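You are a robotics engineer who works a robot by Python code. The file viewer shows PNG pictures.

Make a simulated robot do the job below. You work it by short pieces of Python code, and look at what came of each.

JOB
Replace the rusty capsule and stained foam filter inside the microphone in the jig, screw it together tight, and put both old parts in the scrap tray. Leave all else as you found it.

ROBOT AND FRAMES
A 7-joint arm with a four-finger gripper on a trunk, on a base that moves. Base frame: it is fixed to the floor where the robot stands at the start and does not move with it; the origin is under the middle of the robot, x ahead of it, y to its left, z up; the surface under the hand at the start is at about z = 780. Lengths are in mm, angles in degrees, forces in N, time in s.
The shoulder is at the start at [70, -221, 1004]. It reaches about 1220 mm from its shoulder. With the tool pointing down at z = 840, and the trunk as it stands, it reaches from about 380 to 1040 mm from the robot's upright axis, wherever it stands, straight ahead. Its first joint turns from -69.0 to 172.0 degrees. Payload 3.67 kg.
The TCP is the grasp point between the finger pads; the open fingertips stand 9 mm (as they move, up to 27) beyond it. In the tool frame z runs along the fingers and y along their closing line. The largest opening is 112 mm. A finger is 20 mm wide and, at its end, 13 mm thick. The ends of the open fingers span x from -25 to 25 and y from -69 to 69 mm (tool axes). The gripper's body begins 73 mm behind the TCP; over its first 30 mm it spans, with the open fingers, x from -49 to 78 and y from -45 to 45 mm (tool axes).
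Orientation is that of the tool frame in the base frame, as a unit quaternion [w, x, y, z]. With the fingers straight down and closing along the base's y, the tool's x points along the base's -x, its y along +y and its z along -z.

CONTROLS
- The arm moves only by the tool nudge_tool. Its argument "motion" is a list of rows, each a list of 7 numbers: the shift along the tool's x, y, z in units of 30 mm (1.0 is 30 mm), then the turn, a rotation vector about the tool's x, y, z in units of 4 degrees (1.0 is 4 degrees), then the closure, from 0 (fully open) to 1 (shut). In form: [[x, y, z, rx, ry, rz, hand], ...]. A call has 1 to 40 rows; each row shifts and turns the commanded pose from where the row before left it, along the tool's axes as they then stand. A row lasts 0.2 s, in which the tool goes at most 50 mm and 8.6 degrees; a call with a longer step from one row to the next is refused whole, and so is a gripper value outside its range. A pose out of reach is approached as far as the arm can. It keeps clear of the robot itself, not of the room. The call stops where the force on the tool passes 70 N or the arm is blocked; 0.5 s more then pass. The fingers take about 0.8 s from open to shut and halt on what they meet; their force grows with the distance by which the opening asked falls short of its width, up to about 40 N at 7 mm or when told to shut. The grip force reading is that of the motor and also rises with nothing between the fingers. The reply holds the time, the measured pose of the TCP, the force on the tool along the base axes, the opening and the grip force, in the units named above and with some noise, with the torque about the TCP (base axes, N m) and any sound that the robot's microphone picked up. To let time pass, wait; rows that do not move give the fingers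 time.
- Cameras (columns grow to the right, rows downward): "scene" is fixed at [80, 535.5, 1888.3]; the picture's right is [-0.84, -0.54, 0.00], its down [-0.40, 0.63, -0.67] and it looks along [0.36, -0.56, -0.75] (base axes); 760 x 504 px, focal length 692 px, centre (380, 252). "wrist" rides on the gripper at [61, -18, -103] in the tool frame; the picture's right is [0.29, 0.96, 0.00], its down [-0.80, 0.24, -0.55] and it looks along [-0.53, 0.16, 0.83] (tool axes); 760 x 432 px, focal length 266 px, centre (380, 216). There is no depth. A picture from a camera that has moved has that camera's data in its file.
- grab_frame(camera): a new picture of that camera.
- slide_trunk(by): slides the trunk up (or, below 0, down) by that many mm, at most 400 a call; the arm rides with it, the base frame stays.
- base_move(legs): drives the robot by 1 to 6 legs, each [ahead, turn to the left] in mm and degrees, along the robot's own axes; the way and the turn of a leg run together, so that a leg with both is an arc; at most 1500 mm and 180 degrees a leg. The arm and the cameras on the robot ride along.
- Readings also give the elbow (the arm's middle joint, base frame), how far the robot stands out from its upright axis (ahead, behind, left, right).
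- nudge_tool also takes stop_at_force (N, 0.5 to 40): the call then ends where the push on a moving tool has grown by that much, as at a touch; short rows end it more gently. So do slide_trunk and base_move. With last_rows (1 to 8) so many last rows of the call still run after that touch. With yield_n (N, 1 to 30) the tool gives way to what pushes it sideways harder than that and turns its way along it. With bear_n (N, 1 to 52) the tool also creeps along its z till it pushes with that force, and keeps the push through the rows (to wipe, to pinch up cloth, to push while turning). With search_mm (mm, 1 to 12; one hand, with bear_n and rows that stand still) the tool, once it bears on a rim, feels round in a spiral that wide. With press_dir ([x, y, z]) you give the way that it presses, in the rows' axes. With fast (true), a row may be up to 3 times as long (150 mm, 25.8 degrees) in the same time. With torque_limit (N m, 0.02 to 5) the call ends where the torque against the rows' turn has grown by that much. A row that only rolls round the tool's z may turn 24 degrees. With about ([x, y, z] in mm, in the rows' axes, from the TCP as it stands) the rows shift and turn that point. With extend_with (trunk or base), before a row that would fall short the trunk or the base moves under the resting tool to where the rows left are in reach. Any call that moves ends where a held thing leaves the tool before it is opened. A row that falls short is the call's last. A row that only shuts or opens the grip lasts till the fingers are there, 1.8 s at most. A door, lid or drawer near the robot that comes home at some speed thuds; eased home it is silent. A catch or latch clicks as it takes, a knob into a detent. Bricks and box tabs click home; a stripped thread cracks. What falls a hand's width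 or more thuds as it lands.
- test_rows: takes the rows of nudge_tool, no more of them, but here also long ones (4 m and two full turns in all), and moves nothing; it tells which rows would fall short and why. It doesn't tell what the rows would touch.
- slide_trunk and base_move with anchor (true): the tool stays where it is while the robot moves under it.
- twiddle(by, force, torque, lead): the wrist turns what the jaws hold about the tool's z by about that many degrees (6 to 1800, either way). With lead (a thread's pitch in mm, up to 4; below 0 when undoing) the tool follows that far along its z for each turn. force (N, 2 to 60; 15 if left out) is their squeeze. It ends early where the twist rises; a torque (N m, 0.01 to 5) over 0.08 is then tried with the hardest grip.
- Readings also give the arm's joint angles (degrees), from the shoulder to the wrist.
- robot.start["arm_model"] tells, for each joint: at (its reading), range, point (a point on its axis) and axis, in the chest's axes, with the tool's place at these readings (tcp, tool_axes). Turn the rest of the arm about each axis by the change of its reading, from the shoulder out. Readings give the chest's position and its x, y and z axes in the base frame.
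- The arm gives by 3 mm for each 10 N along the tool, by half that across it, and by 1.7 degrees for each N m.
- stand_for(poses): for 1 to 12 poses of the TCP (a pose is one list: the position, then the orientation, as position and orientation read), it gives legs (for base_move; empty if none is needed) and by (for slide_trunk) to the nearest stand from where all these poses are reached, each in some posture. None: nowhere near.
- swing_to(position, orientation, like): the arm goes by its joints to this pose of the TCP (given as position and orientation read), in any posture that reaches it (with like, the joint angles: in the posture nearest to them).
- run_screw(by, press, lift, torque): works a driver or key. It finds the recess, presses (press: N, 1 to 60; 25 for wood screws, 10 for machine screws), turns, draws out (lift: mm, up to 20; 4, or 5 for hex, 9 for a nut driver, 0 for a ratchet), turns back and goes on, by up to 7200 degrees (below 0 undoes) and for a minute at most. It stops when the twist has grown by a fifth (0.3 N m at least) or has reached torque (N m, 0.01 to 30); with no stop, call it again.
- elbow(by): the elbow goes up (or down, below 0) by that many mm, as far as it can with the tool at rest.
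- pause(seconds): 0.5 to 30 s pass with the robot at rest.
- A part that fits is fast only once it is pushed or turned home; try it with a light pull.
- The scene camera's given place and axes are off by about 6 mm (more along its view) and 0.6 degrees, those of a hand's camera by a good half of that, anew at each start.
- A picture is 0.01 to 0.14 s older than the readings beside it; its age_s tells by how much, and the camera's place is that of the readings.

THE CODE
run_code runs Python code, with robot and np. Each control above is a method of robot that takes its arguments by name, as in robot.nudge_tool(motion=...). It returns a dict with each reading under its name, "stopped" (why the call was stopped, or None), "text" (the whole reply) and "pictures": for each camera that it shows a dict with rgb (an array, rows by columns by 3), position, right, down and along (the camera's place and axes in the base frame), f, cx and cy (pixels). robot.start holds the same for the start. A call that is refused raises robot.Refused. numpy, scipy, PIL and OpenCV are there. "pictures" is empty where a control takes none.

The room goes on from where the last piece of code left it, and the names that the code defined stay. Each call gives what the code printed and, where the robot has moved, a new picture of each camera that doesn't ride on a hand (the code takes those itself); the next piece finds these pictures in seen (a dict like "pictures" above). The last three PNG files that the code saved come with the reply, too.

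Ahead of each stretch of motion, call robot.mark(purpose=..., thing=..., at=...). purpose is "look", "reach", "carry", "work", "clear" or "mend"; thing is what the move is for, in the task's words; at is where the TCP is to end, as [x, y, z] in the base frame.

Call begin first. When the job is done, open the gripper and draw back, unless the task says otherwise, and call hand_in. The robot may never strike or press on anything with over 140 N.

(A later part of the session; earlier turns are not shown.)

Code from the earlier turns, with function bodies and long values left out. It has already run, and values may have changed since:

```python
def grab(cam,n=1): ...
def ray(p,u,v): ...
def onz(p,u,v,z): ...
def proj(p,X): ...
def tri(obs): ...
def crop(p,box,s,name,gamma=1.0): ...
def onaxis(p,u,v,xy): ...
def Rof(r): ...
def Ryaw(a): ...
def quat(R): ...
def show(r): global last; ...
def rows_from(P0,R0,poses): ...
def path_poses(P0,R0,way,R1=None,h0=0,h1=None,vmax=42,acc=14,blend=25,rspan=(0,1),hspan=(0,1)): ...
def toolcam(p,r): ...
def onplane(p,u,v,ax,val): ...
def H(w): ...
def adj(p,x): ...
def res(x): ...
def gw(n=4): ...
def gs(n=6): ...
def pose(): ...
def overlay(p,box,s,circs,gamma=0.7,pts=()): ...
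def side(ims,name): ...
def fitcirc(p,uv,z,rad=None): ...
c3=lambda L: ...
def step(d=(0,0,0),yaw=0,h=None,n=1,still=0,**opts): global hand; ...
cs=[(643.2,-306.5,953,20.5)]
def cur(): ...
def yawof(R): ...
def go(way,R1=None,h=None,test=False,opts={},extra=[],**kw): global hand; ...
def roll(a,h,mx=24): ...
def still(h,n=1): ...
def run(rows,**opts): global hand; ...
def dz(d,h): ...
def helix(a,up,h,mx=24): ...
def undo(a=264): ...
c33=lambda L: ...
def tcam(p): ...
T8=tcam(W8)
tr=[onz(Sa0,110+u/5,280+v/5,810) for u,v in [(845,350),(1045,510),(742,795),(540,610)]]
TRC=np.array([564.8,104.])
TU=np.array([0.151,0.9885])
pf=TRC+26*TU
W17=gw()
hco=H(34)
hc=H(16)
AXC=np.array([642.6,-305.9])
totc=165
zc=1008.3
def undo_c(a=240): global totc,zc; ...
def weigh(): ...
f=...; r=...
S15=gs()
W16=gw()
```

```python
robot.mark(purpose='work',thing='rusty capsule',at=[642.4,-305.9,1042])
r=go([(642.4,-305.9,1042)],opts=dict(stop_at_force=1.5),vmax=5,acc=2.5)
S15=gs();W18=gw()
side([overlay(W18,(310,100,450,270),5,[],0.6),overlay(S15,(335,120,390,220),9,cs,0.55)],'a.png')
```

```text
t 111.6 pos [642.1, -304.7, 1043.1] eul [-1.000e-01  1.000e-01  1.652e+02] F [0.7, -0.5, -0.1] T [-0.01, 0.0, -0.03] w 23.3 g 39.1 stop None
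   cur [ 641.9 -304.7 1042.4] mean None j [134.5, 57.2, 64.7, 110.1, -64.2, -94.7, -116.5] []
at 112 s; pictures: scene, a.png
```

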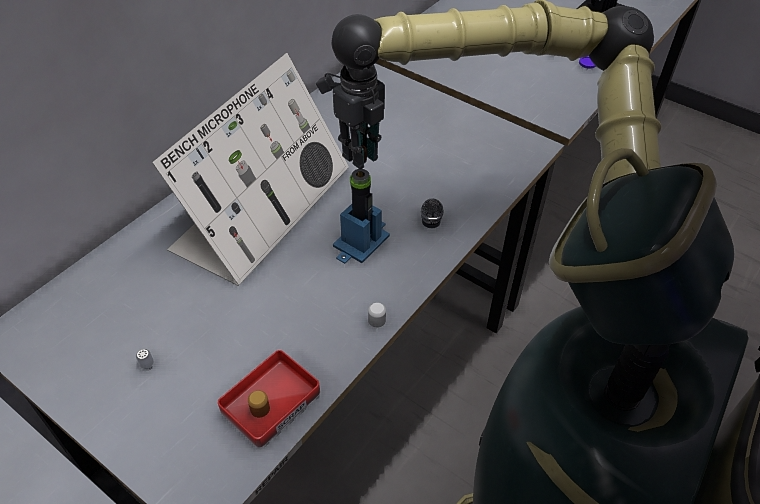

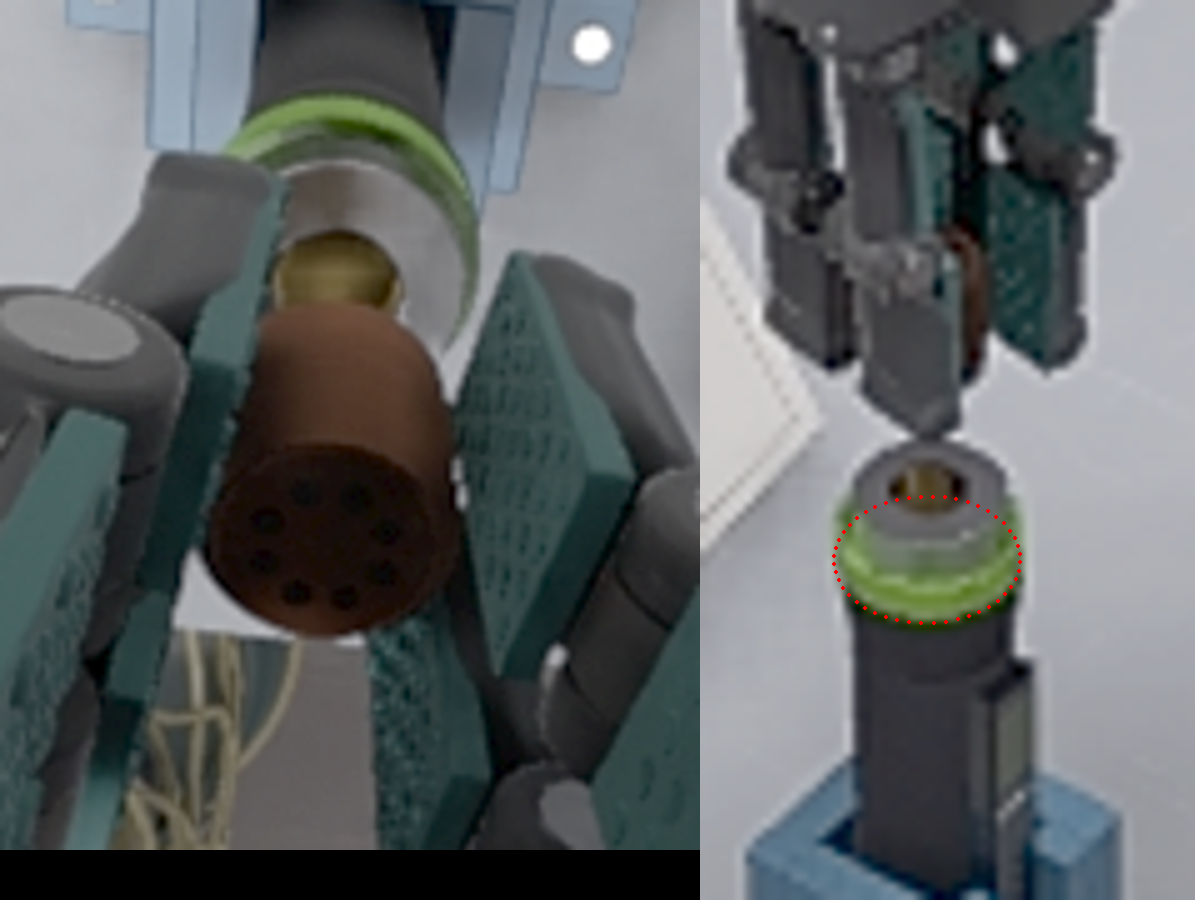

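```python
pc=TRC-31*TU
robot.mark(purpose='carry',thing='rusty capsule',at=[*pc,822])
go([(*pc,1046),(*pc,836)],Ryaw(171),blend=150,test=True)
r=go([(*pc,1046),(*pc,862)],Ryaw(171),blend=150);print(r['elbow'])
W19=gw()
overlay(W19,(0,0,760,432),2,[(*pc,783,12),(*pf,783,17)],pts=tr).save('a.png')
S19=gs(12);overlay(S19,(340,160,380,200),20,[(*AXC,974,16.5),(*AXC,974,7.5)],0.6).save('b.png')
```

```text
15 every row is in reach
t 115.1 pos [559.9, 71.0, 863.1] eul [  0.6  -0.2 170.9] F [-0.2, -0.8, 0.3] T [0.01, -0.03, 0.0] w 23.3 g 38.6 stop None
   cur [559.9  70.6 863.3] mean None j [122.4, 20.4, 65.9, 118.0, -66.7, -67.6, -84.8] []
[501.9, -370.1, 1260.6]
at 115 s; pictures: scene, a.png, b.png
```

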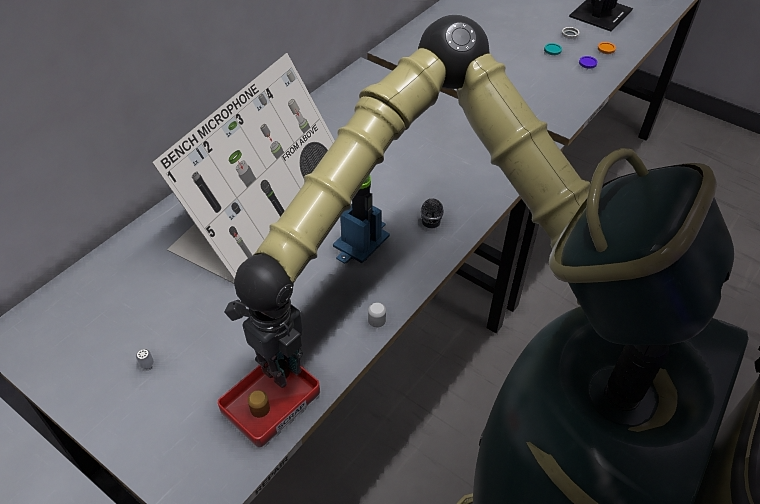

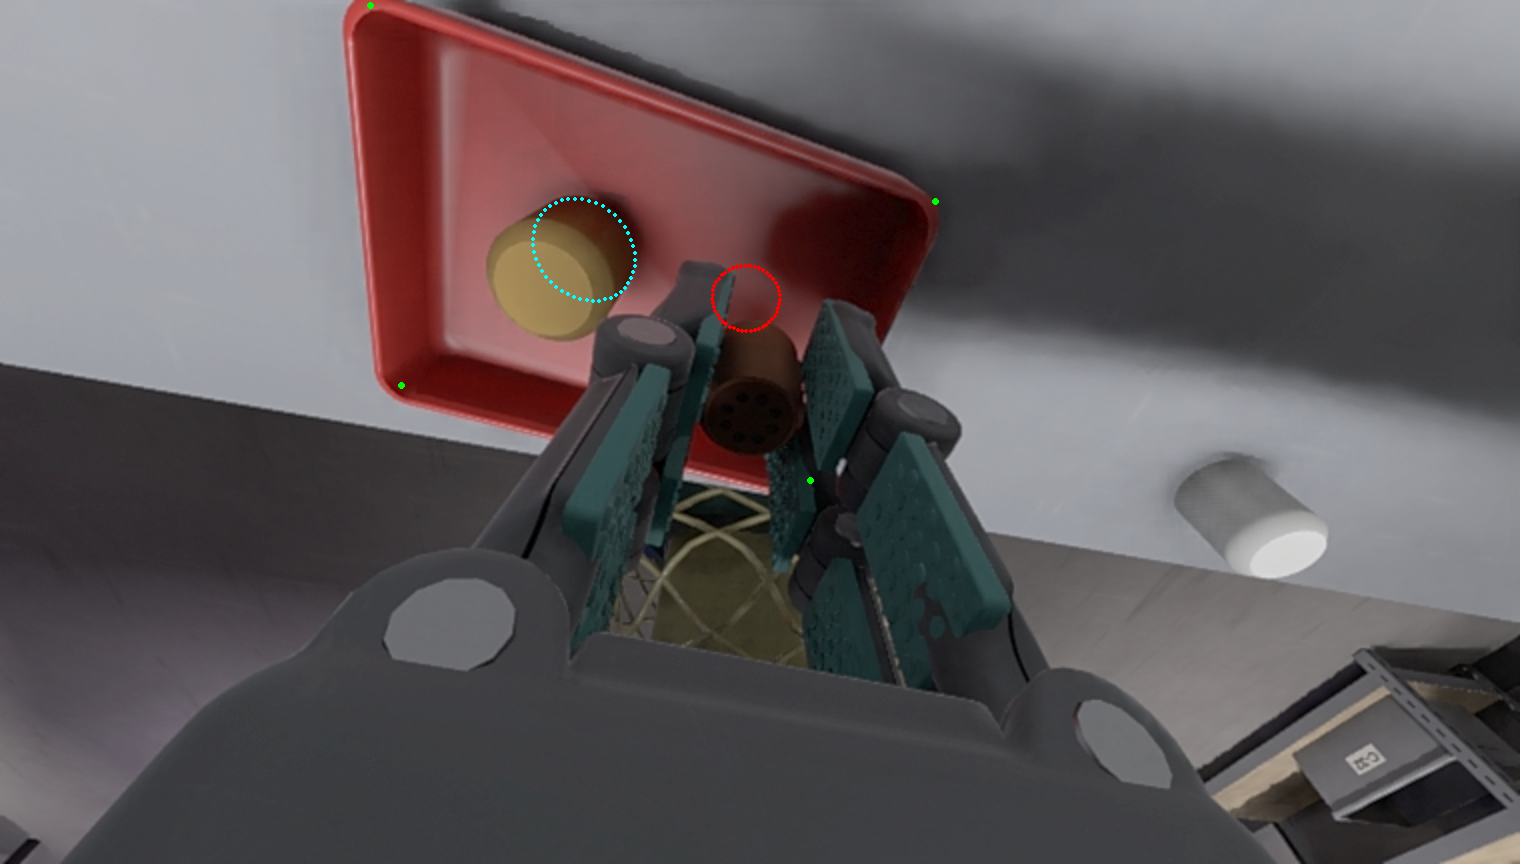

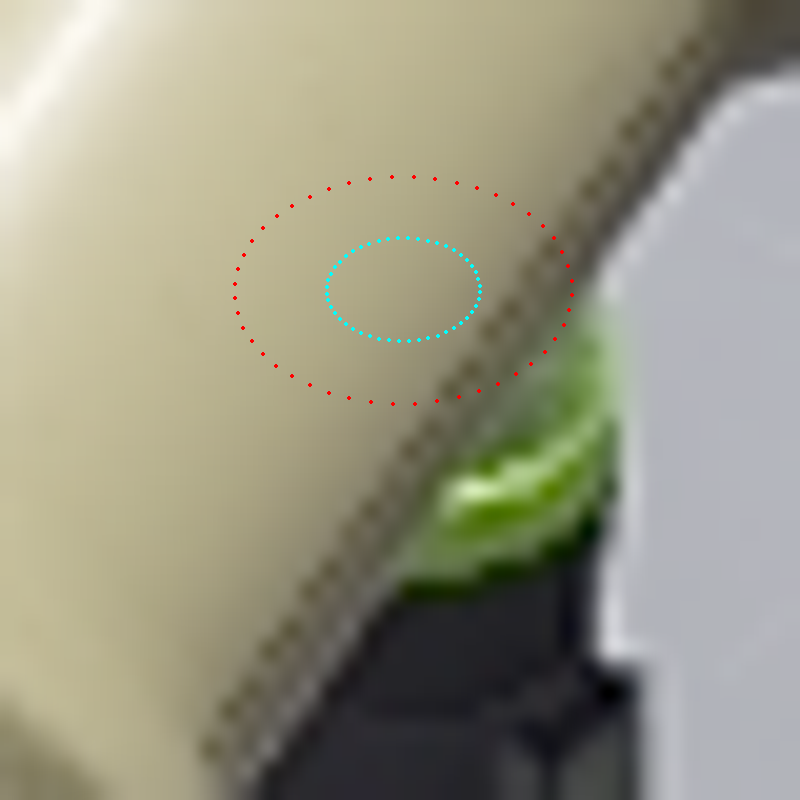

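```python
r=go([(*pc,815)],Ryaw(171),vmax=5,acc=2.5,opts=dict(stop_at_force=2.0))
zcap=cur()[0][2];W19b=gw()
robot.mark(purpose='clear',thing='rusty capsule',at=[*pc,880])
r=run(still(H(34)))
NC=np.array([806.5,169.])
robot.mark(purpose='reach',thing='new capsule',at=[*NC,820])
r=go([(*pc,905),(*NC,905),(*NC,862)],Ryaw(171),h=H(44),hspan=(0.3,0.9),blend=[40,35]);print(r['elbow'])
W20=gw();S20=gs(10)
side([overlay(W20,(320,80,440,220),7,[(*NC,780,7.5),(*NC,786,12),(*NC,815,12)]),overlay(S20,(340,160,380,200),18,[(*AXC,974,16.5),(*AXC,974,7.5)],0.6)],'a.png')
```

```text
t 117.7 pos [561.6, 74.2, 822.0] eul [2.000e-01 1.000e-01 1.709e+02] F [0.3, -0.2, 1.6] T [0.04, -0.02, -0.01] w 23.3 g 39.0 stop stopped in row 11: the force on the tool changed by as much as was asked; the commanded pose now lies on the row's line, as far along as the tool got
   cur [561.1  74.2 822.2] mean None j [120.0, 19.1, 63.7, 118.5, -70.5, -64.5, -82.8] []
t 118.2 pos [560.0, 75.4, 821.8] eul [-1.000e-01 -4.000e-01  1.711e+02] F [-0.1, 0.1, 0.2] T [-0.02, 0.01, 0.01] w 34.3 g 0.1 stop None
   cur [559.6  74.6 821.7] mean [0.09, 0.22, 0.33] j [119.8, 19.4, 63.8, 118.6, -70.4, -64.2, -82.9] []
t 121.0 pos [808.7, 168.6, 864.3] eul [ -0.    0.2 171.2] F [0.5, 0.2, 0.2] T [0.0, -0.01, 0.01] w 44.4 g 0.2 stop None
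   cur [808.7 167.9 863.6] mean None j [111.4, 5.0, 66.8, 75.0, -63.6, -76.5, -108.6] []
[559.4, -231.4, 1180.0]
at 121 s; pictures: scene, a.png
```

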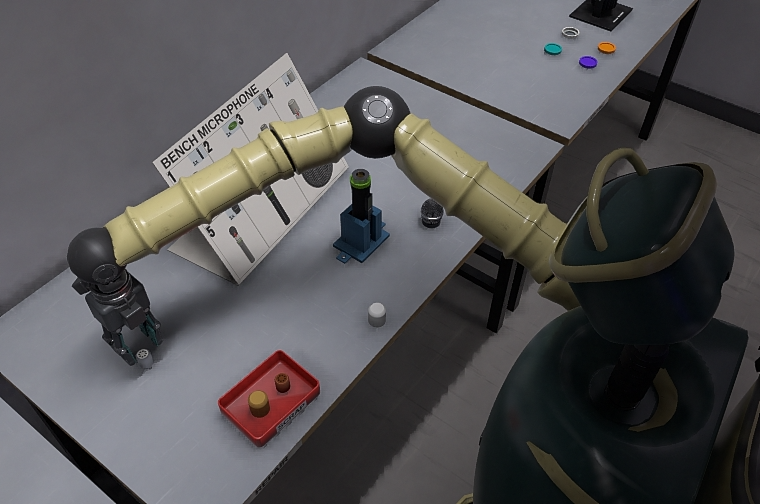

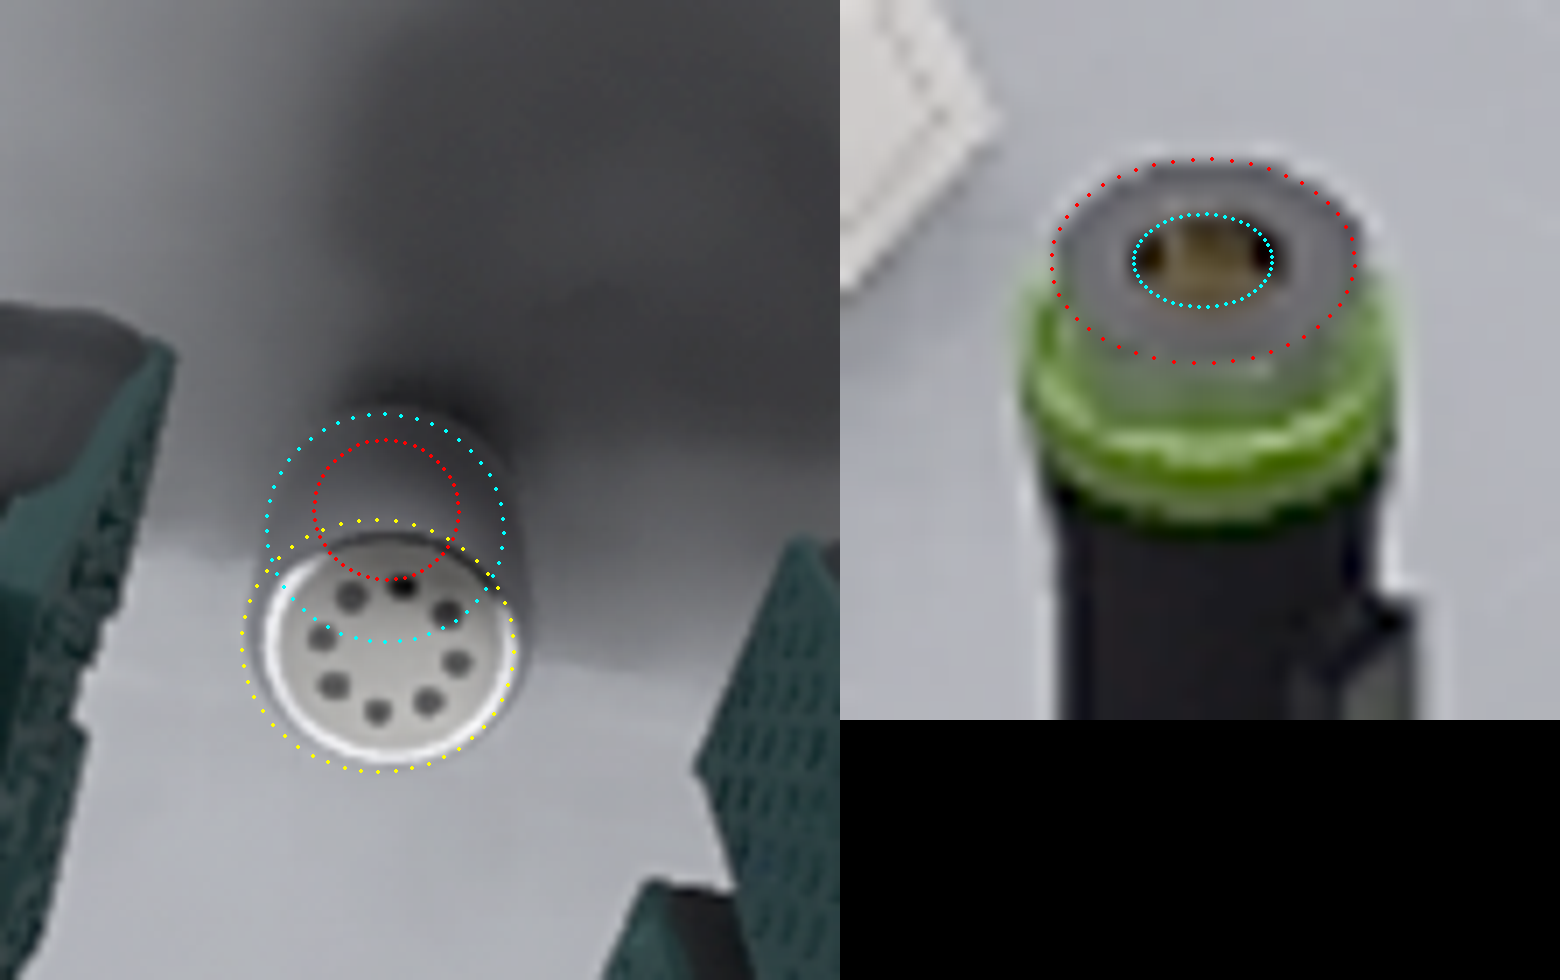

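```python
Xn=onz(W20,320+389.5/7,80+650/7,815);print(Xn,pose()[0],cur()[0])
print('on axis',proj(T8,(0,0,5)), 'old',onplane(T8,375.1,208.3,2,5))
robot.mark(purpose='reach',thing='new capsule',at=[*Xn[:2],820])
r=go([(*Xn[:2],820)],Ryaw(171),h=H(36),acc=10);print(r['elbow'])
W21=gw()
overlay(tcam(W21),(320,140,440,260),8,[(0,0,5,12),(0,0,34,12)],0.6,pts=[(0,0,5)]).save('a.png')
```

```text
[806.72428437 168.00749553 815.        ] [808.61617031 167.29615435 862.97569089] [808.65808516 167.94807717 863.63784545]
on axis [375.85841231 206.58712349] old [-1.034424   -0.07537783  5.        ]
t 122.8 pos [806.9, 166.7, 819.3] eul [ -0.    0.2 171.1] F [0.4, 0.0, -0.6] T [-0.02, 0.0, -0.02] w 37.2 g 0.1 stop None
   cur [806.5 166.7 819.3] mean None j [109.0, 5.0, 65.4, 76.2, -65.5, -73.7, -107.5] []
[568.1, -234.6, 1159.5]
at 123 s; pictures: scene, a.png
```

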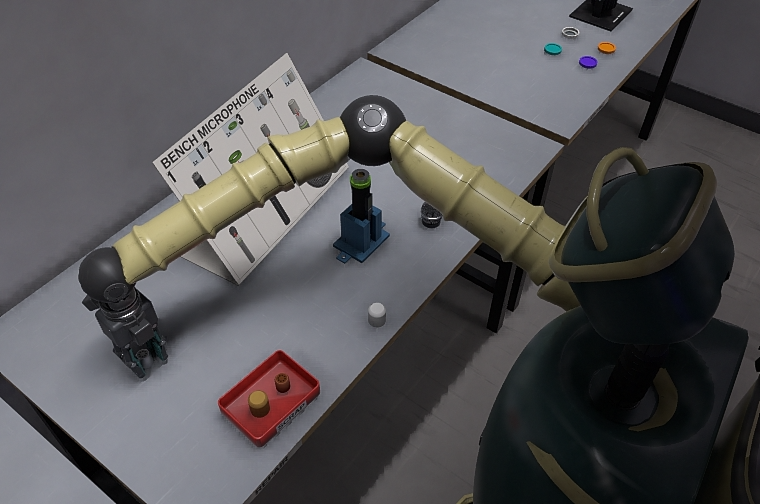

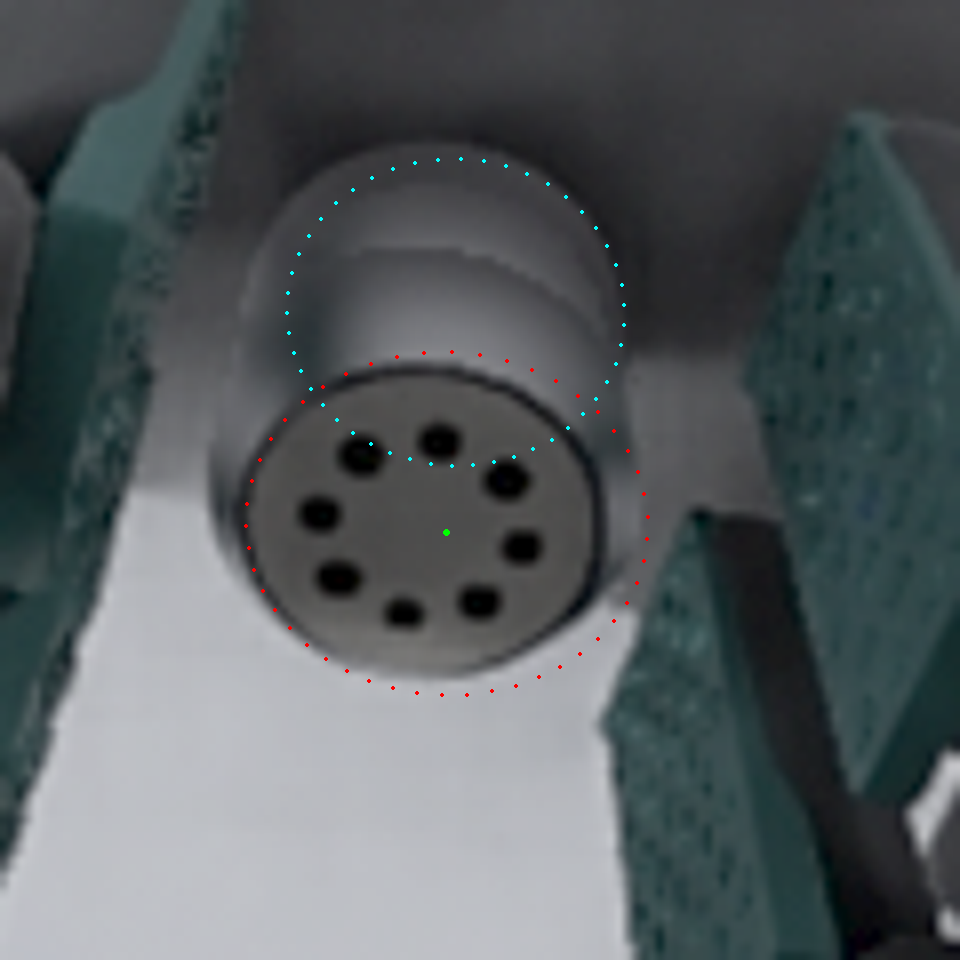

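```python
e=onplane(T8,372.6,206.6,2,4.5);print(e)
r=run([[(e[0]+0.6)/30,e[1]/30,0,0,0,0,H(31)]]+still(hc,2))
W22=gw()
robot.mark(purpose='carry',thing='new capsule',at=[*AXC,1012])
if 22<r['width']<26:
    P=cur()[0]
    r=go([(P[0],P[1],1040),(*AXC,1050),(*AXC,1030)],Ryaw(165),blend=[160,18])
W23=gw();S23=gs()
side([overlay(tcam(W22),(320,110,440,250),6,[(0,0,5,12),(0,0,34,12)],0.6,pts=[(0,0,5)]),overlay(tcam(W23),(320,110,440,250),6,[(0,0,5,12),(0,0,34,12),(0,0,cur()[0][2]-974,16.5),(0,0,cur()[0][2]-974,7.5)],0.6,pts=[(0,0,5)])],'a.png')
```

```text
[-0.16816487 -1.55709378  4.5       ]
t 124.1 pos [806.5, 168.6, 819.2] eul [ -0.    0.3 170.5] F [0.0, -0.6, 0.3] T [-0.01, 0.0, -0.01] w 23.3 g 38.7 stop None
   cur [806.  168.6 818.9] mean [-0.08, 0.12, -0.04] j [109.0, 4.7, 65.4, 76.0, -65.3, -73.7, -107.0] []
t 129.0 pos [647.9, -306.1, 1031.8] eul [  0.4  -0.3 165.4] F [0.1, 0.1, -0.5] T [0.0, 0.0, -0.01] w 23.3 g 38.9 stop None
   cur [ 647.3 -306.5 1031.3] mean None j [133.3, 57.1, 64.5, 110.0, -65.1, -94.2, -116.9] []
at 129 s; pictures: scene, a.png
```

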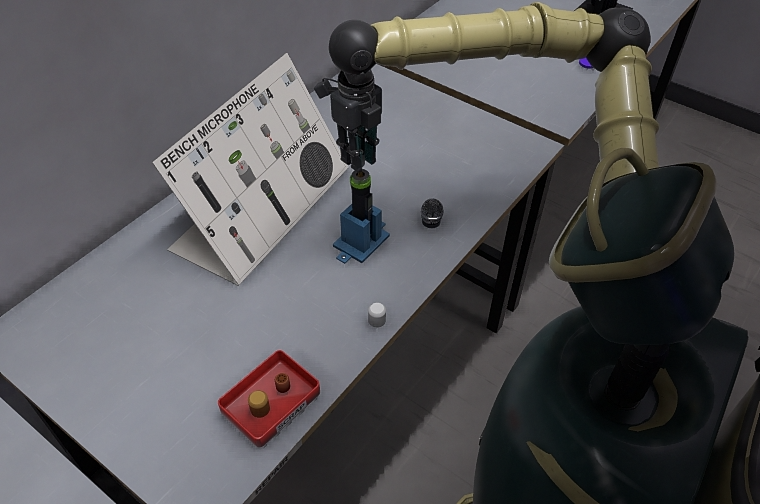

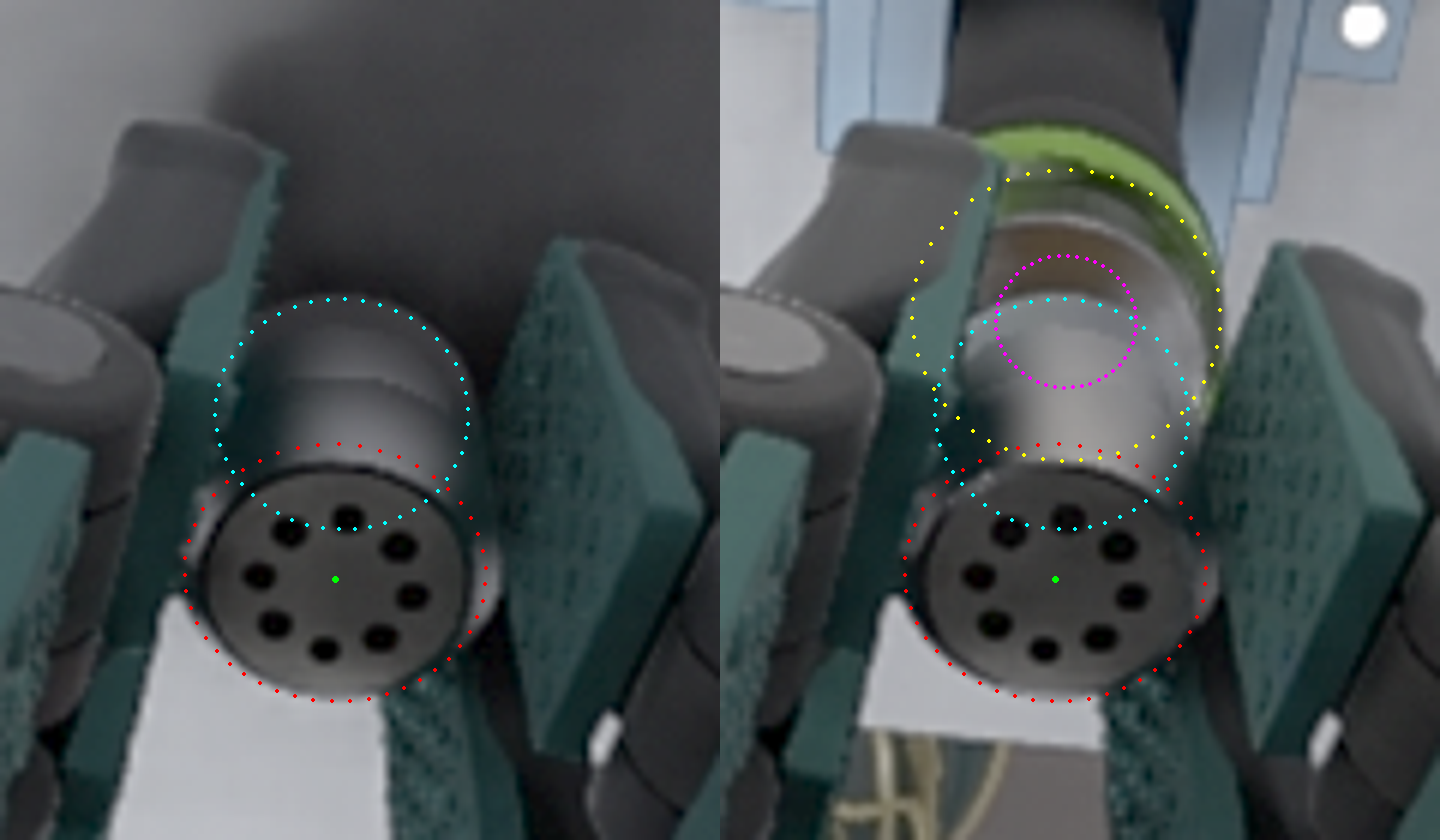

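```python
r=go([(642.5,-305.9,1018)],Ryaw(165),acc=5,vmax=8)
W24=gw();z=cur()[0][2]
def cc(z): return [(0,0,z-953,20.5),(0,0,34,12),(0,0,z-974,16.5)]
side([overlay(tcam(W16),(335,120,425,200),9,cc(1010.7),0.6),overlay(tcam(W24),(335,120,425,200),9,cc(z),0.6)],'a.png')
```

```text
t 130.0 pos [640.9, -305.8, 1018.3] eul [ -0.5  -0.3 164.9] F [0.0, -0.4, -1.0] T [0.04, 0.01, 0.03] w 23.3 g 38.9 stop None
   cur [ 641.  -305.6 1018.2] mean None j [133.0, 58.0, 64.0, 111.5, -65.4, -92.7, -115.9] []
at 130 s; pictures: scene, a.png
```

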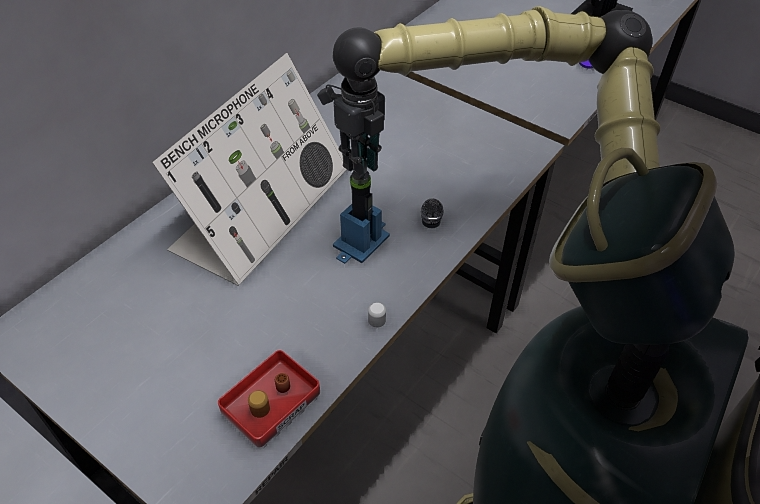

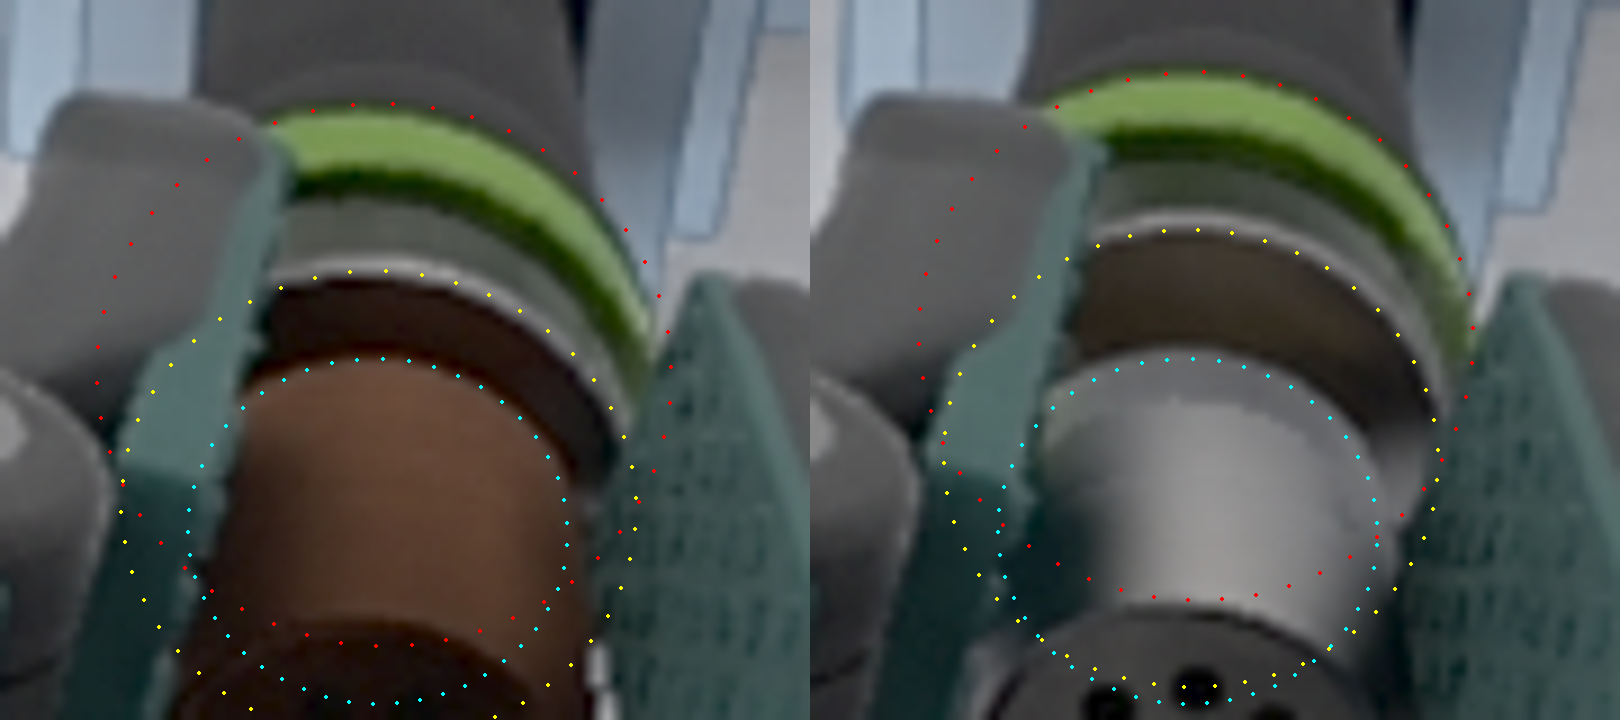

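```python
P=cur()[0]
r=go([(P[0]+0.4,P[1]-0.1,1006)],Ryaw(165),acc=1,vmax=1.3,opts=dict(stop_at_force=2.5))
W25=gw();z=cur()[0][2]
side([overlay(tcam(W16),(335,120,425,240),7,cc(1010.7),0.6),overlay(tcam(W25),(335,120,425,240),7,cc(z),0.6)],'a.png')
```

```text
t 132.0 pos [639.7, -304.9, 1010.1] eul [ -0.    0.2 164.9] F [0.3, 0.1, 0.5] T [-0.11, -0.05, 0.01] w 23.3 g 38.5 stop stopped in row 8: the force on the tool changed by as much as was asked; the commanded pose now lies on the row's line, as far along as the tool got
   cur [ 640.5 -305.3 1010.1] mean None j [132.9, 58.2, 63.5, 112.2, -66.4, -92.2, -115.6] []
at 132 s; pictures: scene, a.png
```

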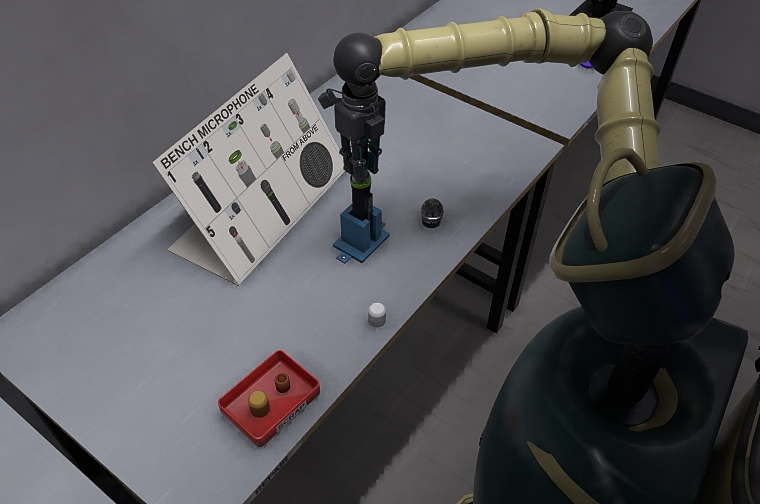

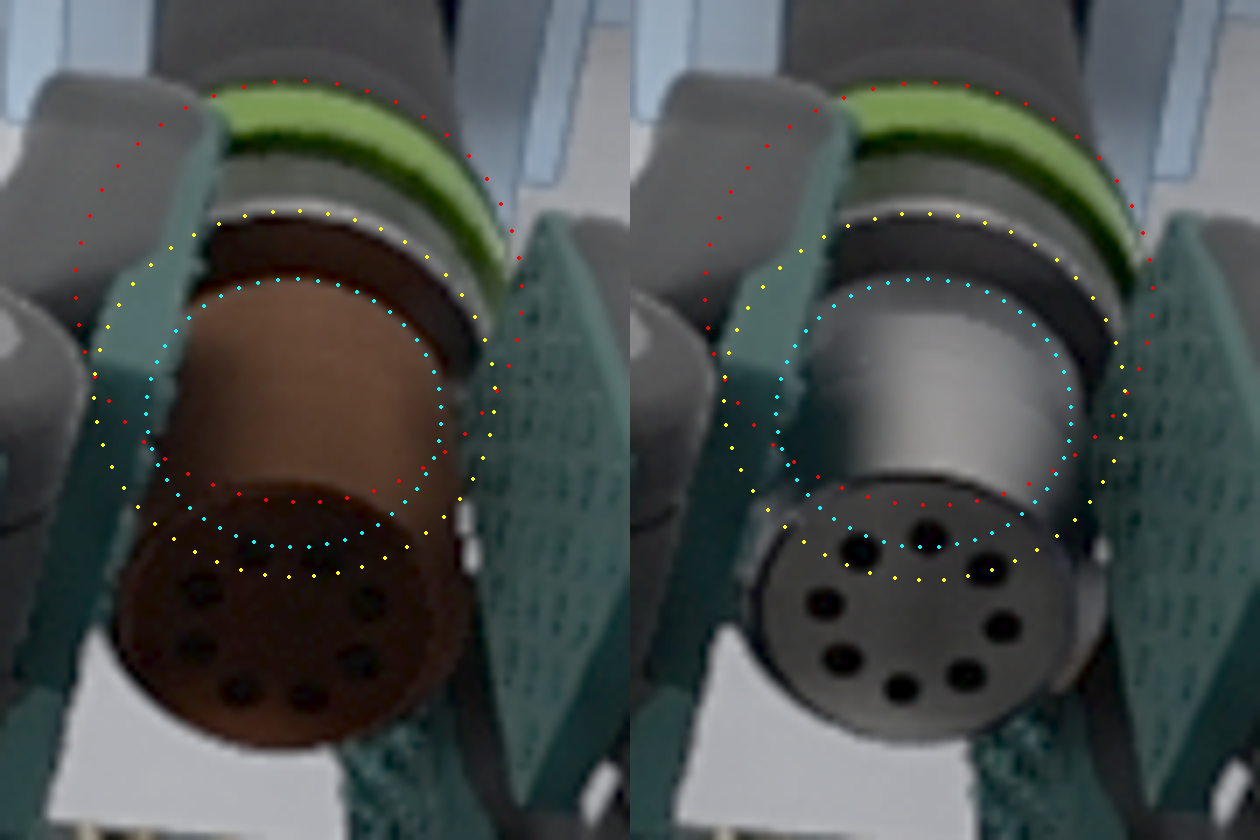

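```python
robot.mark(purpose='work',thing='new capsule',at=[642.3,-305.8,1008])
d=cur()[1].inv().apply([1.2,-0.4,0])/30
r=run([[d[0],d[1],0,0,0,1,hc]]+roll(116,hc,12)+roll(120,hc,20)+still(hc,2),bear_n=4,torque_limit=0.15)
print(r['text'])
W26=gw();z=cur()[0][2];S26=gs()
side([overlay(tcam(W26),(335,120,425,240),7,cc(z),0.6),overlay(S26,(335,140,390,210),12,[(*AXC,974,16.5),(*AXC,1003,12)],0.6)],'a.png')
```

```text
t 136.4 pos [642.0, -306.6, 1009.8] eul [  0.3   0.1 -75.5] F [1.1, 0.4, 4.6] T [0.06, -0.23, 0.02] w 23.3 g 38.1 stop None
   cur [ 641.7 -306.3 1009.5] mean [1.22, -0.08, 3.66] j [161.7, 34.5, 18.2, 112.1, -42.1, -65.1, 105.2] []
t: 136.4
position: [642.0, -306.6, 1009.8]
orientation: [0.001, 0.612, 0.791, 0.003]
ft_force: [1.1, 0.4, 4.6]
mean force: [1.22, -0.08, 3.66]
ft_torque: [0.06, -0.23, 0.02]
width: 23.3
grasp_force: 38.1
joint angles: [161.7, 34.5, 18.2, 112.1, -42.1, -65.1, 105.2]
elbow: [236.8, -505.8, 1406.0]
joints allow a turn about the tool's z of: [120.0, -300.0]
trunk travel left (down, up): [-452.0, 388.0]
robot x, y, heading: [0.0, -1.4, 0.2]
stands out: [705.0, 280.0, 300.0, 602.0]
chest position: [-0.2, -0.3, 1004.3]
chest axes: [[1.0, -0.0001, 0.0002], [0.0001, 1.0, 0.0007], [-0.0002, -0.0007, 1.0]]
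at 136 s; pictures: scene, a.png
```

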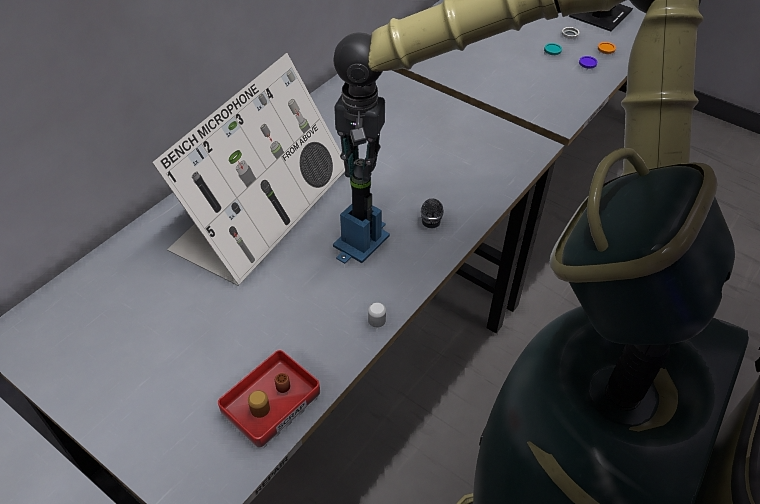

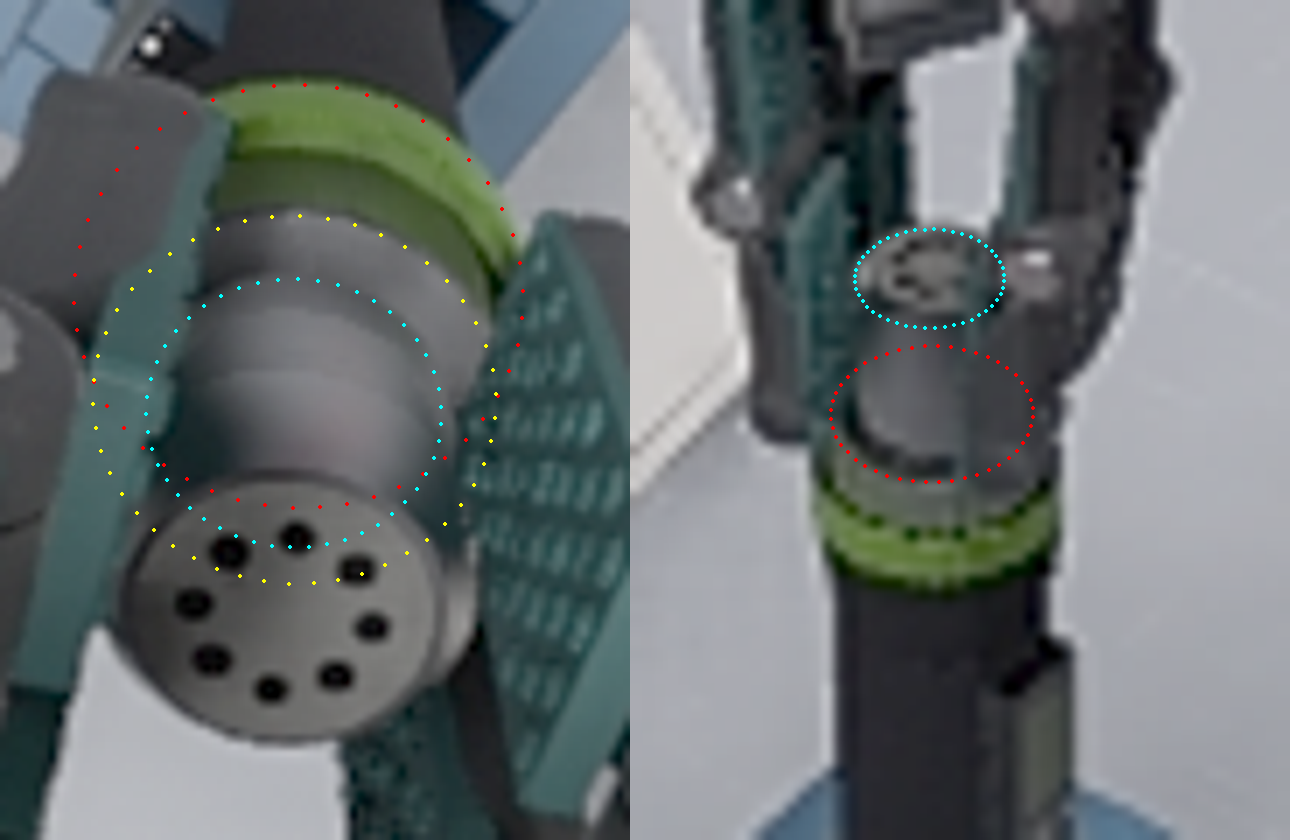

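```python
hcl=H(20.5);tin=240
def do_c(a=240,mx=20,z=1008.6):
    global tin
    r=run(still(hco)+roll(-a,hco))
    r=go([(642.4,-305.8,z)],extra=still(hcl))
    y0=yawof(cur()[1])
    r=run(roll(a,hcl,mx),bear_n=3,torque_limit=0.12)
    tin+=(y0-yawof(cur()[1]))%360
    return r
r=do_c()
Wq=gw()
if not r['stopped']: r=do_c(mx=10,z=1008)
print(tin);print(r['text'])
W26=gw();z=cur()[0][2];S26=gs()
side([overlay(tcam(Wq),(335,120,425,240),6,cc(z),0.6),overlay(tcam(W26),(335,120,425,240),6,cc(z),0.6),overlay(S26,(335,140,390,210),10,[(*AXC,974,16.5),(*AXC,1003,12)],0.6)],'a.png')
```

```text
t 139.7 pos [642.3, -305.4, 1007.1] eul [  0.    0.6 165.2] F [-0.3, -0.1, 0.3] T [0.0, -0.02, -0.03] w 33.3 g 0.0 stop None
   cur [ 641.4 -305.3 1007.5] mean None j [138.9, 56.3, 55.3, 112.4, -64.3, -88.2, -117.5] []
t 140.7 pos [642.4, -305.4, 1007.7] eul [  0.3  -0.3 165.2] F [0.1, -0.7, -0.2] T [-0.02, 0.0, -0.01] w 23.6 g 11.3 stop None
   cur [ 642.7 -305.6 1008.1] mean None j [137.9, 56.3, 56.4, 111.9, -64.0, -89.1, -117.5] []
t 144.3 pos [641.3, -305.1, 1006.8] eul [ -0.2   0.  -75.3] F [-0.2, 0.6, 0.8] T [0.04, 0.05, 0.03] w 23.6 g 11.0 stop None
   cur [ 641.8 -304.9 1006.9] mean None j [164.1, 23.6, 8.5, 112.0, -29.7, -58.3, 94.2] []
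t 147.3 pos [644.0, -306.2, 1005.8] eul [  0.2  -0.6 164.9] F [-0.6, 0.3, 0.0] T [0.02, 0.0, 0.0] w 33.6 g 0.2 stop None
   cur [ 643.9 -306.2 1006.1] mean None j [142.2, 54.4, 50.3, 111.7, -61.8, -86.1, -119.0] []
t 148.3 pos [641.4, -305.2, 1007.5] eul [-2.000e-01  1.000e-01  1.651e+02] F [0.0, 0.7, 0.1] T [0.13, 0.03, -0.01] w 24.3 g 15.2 stop None
   cur [ 641.6 -305.7 1008. ] mean None j [142.6, 54.6, 50.3, 112.1, -62.1, -85.8, -118.9] []
t 153.6 pos [641.2, -306.5, 1007.6] eul [  0.2  -0.3 -75. ] F [-1.7, -0.6, -0.2] T [0.02, 0.05, 0.02] w 23.5 g 12.2 stop None
   cur [ 641.2 -306.  1007.5] mean None j [165.3, 15.1, 1.6, 112.3, -18.7, -54.0, 83.9] []
720.625228183238
t: 153.6
position: [641.2, -306.5, 1007.6]
orientation: [0.003, 0.609, 0.793, 0.0]
ft_force: [-1.7, -0.6, -0.2]
ft_torque: [0.02, 0.05, 0.02]
width: 23.5
grasp_force: 12.2
joint angles: [165.3, 15.1, 1.6, 112.3, -18.7, -54.0, 83.9]
elbow: [231.7, -354.4, 1481.8]
joints allow a turn about the tool's z of: [120.0, -290.0]
trunk travel left (down, up): [-452.0, 388.0]
robot x, y, heading: [0.0, -1.5, 0.2]
stands out: [699.0, 280.0, 300.0, 430.0]
chest position: [-0.2, -0.9, 1003.8]
chest axes: [[1.0, -0.0001, 0.0], [0.0001, 1.0, 0.0004], [0.0, -0.0004, 1.0]]
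at 154 s; pictures: scene, a.png
```

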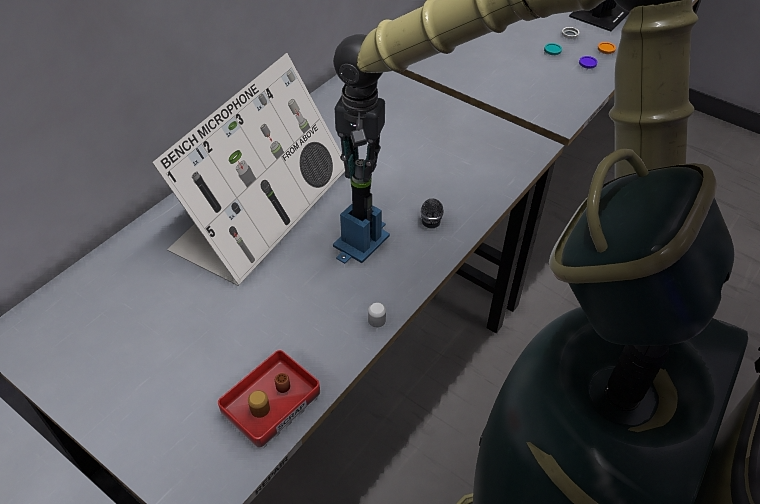

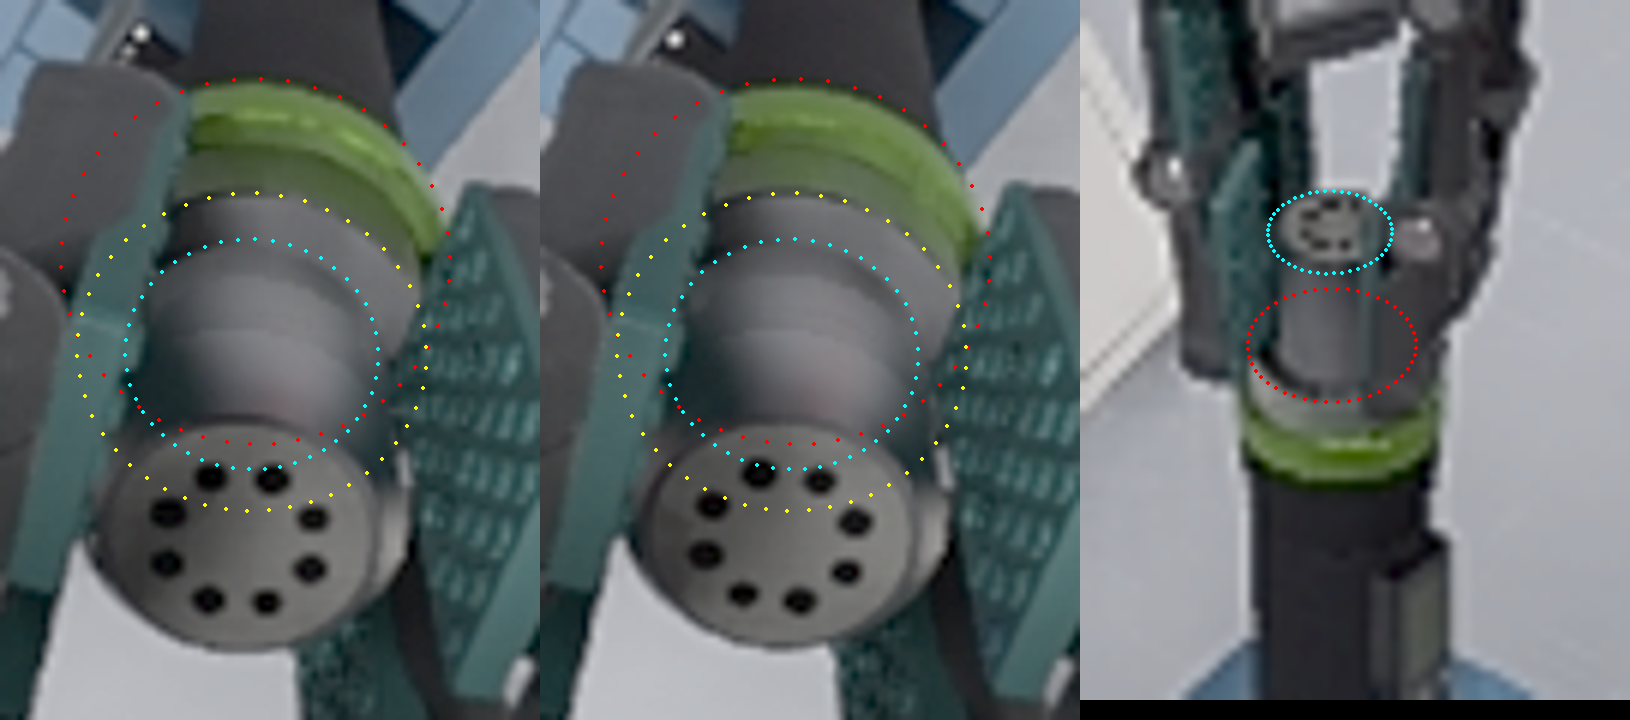

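```python
y0=yawof(cur()[1])
r=run(still(hc)+roll(80,hc,4),torque_limit=0.15)
print(r['text']);tin+=(y0-yawof(cur()[1]))%360;print(tin)
W27=gw();z=cur()[0][2]
side([overlay(tcam(W26),(315,100,445,240),6,[],0.6),overlay(tcam(W27),(315,100,445,240),6,[],0.6)],'a.png')
```

```text
t 155.8 pos [641.9, -305.9, 1007.9] eul [  0.2  -0.1 -89.9] F [0.1, 1.3, 1.4] T [0.03, -0.02, 0.01] w 23.2 g 37.2 stop stopped in row 6: the torque grew by the amount asked; the commanded pose is now the measured one
   cur [ 641.6 -306.  1007.3] mean None j [165.2, 11.7, -1.0, 112.2, -13.9, -53.1, 94.2] []
t: 155.8
position: [641.9, -305.9, 1007.9]
orientation: [0.002, 0.707, 0.708, 0.001]
ft_force: [0.1, 1.3, 1.4]
ft_torque: [0.03, -0.02, 0.01]
width: 23.2
grasp_force: 37.2
joint angles: [165.2, 11.7, -1.0, 112.2, -13.9, -53.1, 94.2]
elbow: [235.5, -325.3, 1484.0]
joints allow a turn about the tool's z of: [110.0, -310.0]
trunk travel left (down, up): [-452.0, 388.0]
robot x, y, heading: [0.0, -1.5, 0.2]
stands out: [698.0, 280.0, 300.0, 396.0]
chest position: [-0.4, 0.7, 1003.8]
chest axes: [[1.0, 0.0001, -0.0001], [-0.0001, 1.0, 0.0002], [0.0001, -0.0002, 1.0]]
stopped in row 6: the torque grew by the amount asked; the commanded pose is now the measured one
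735.4756973715761
at 156 s; pictures: scene, a.png
```

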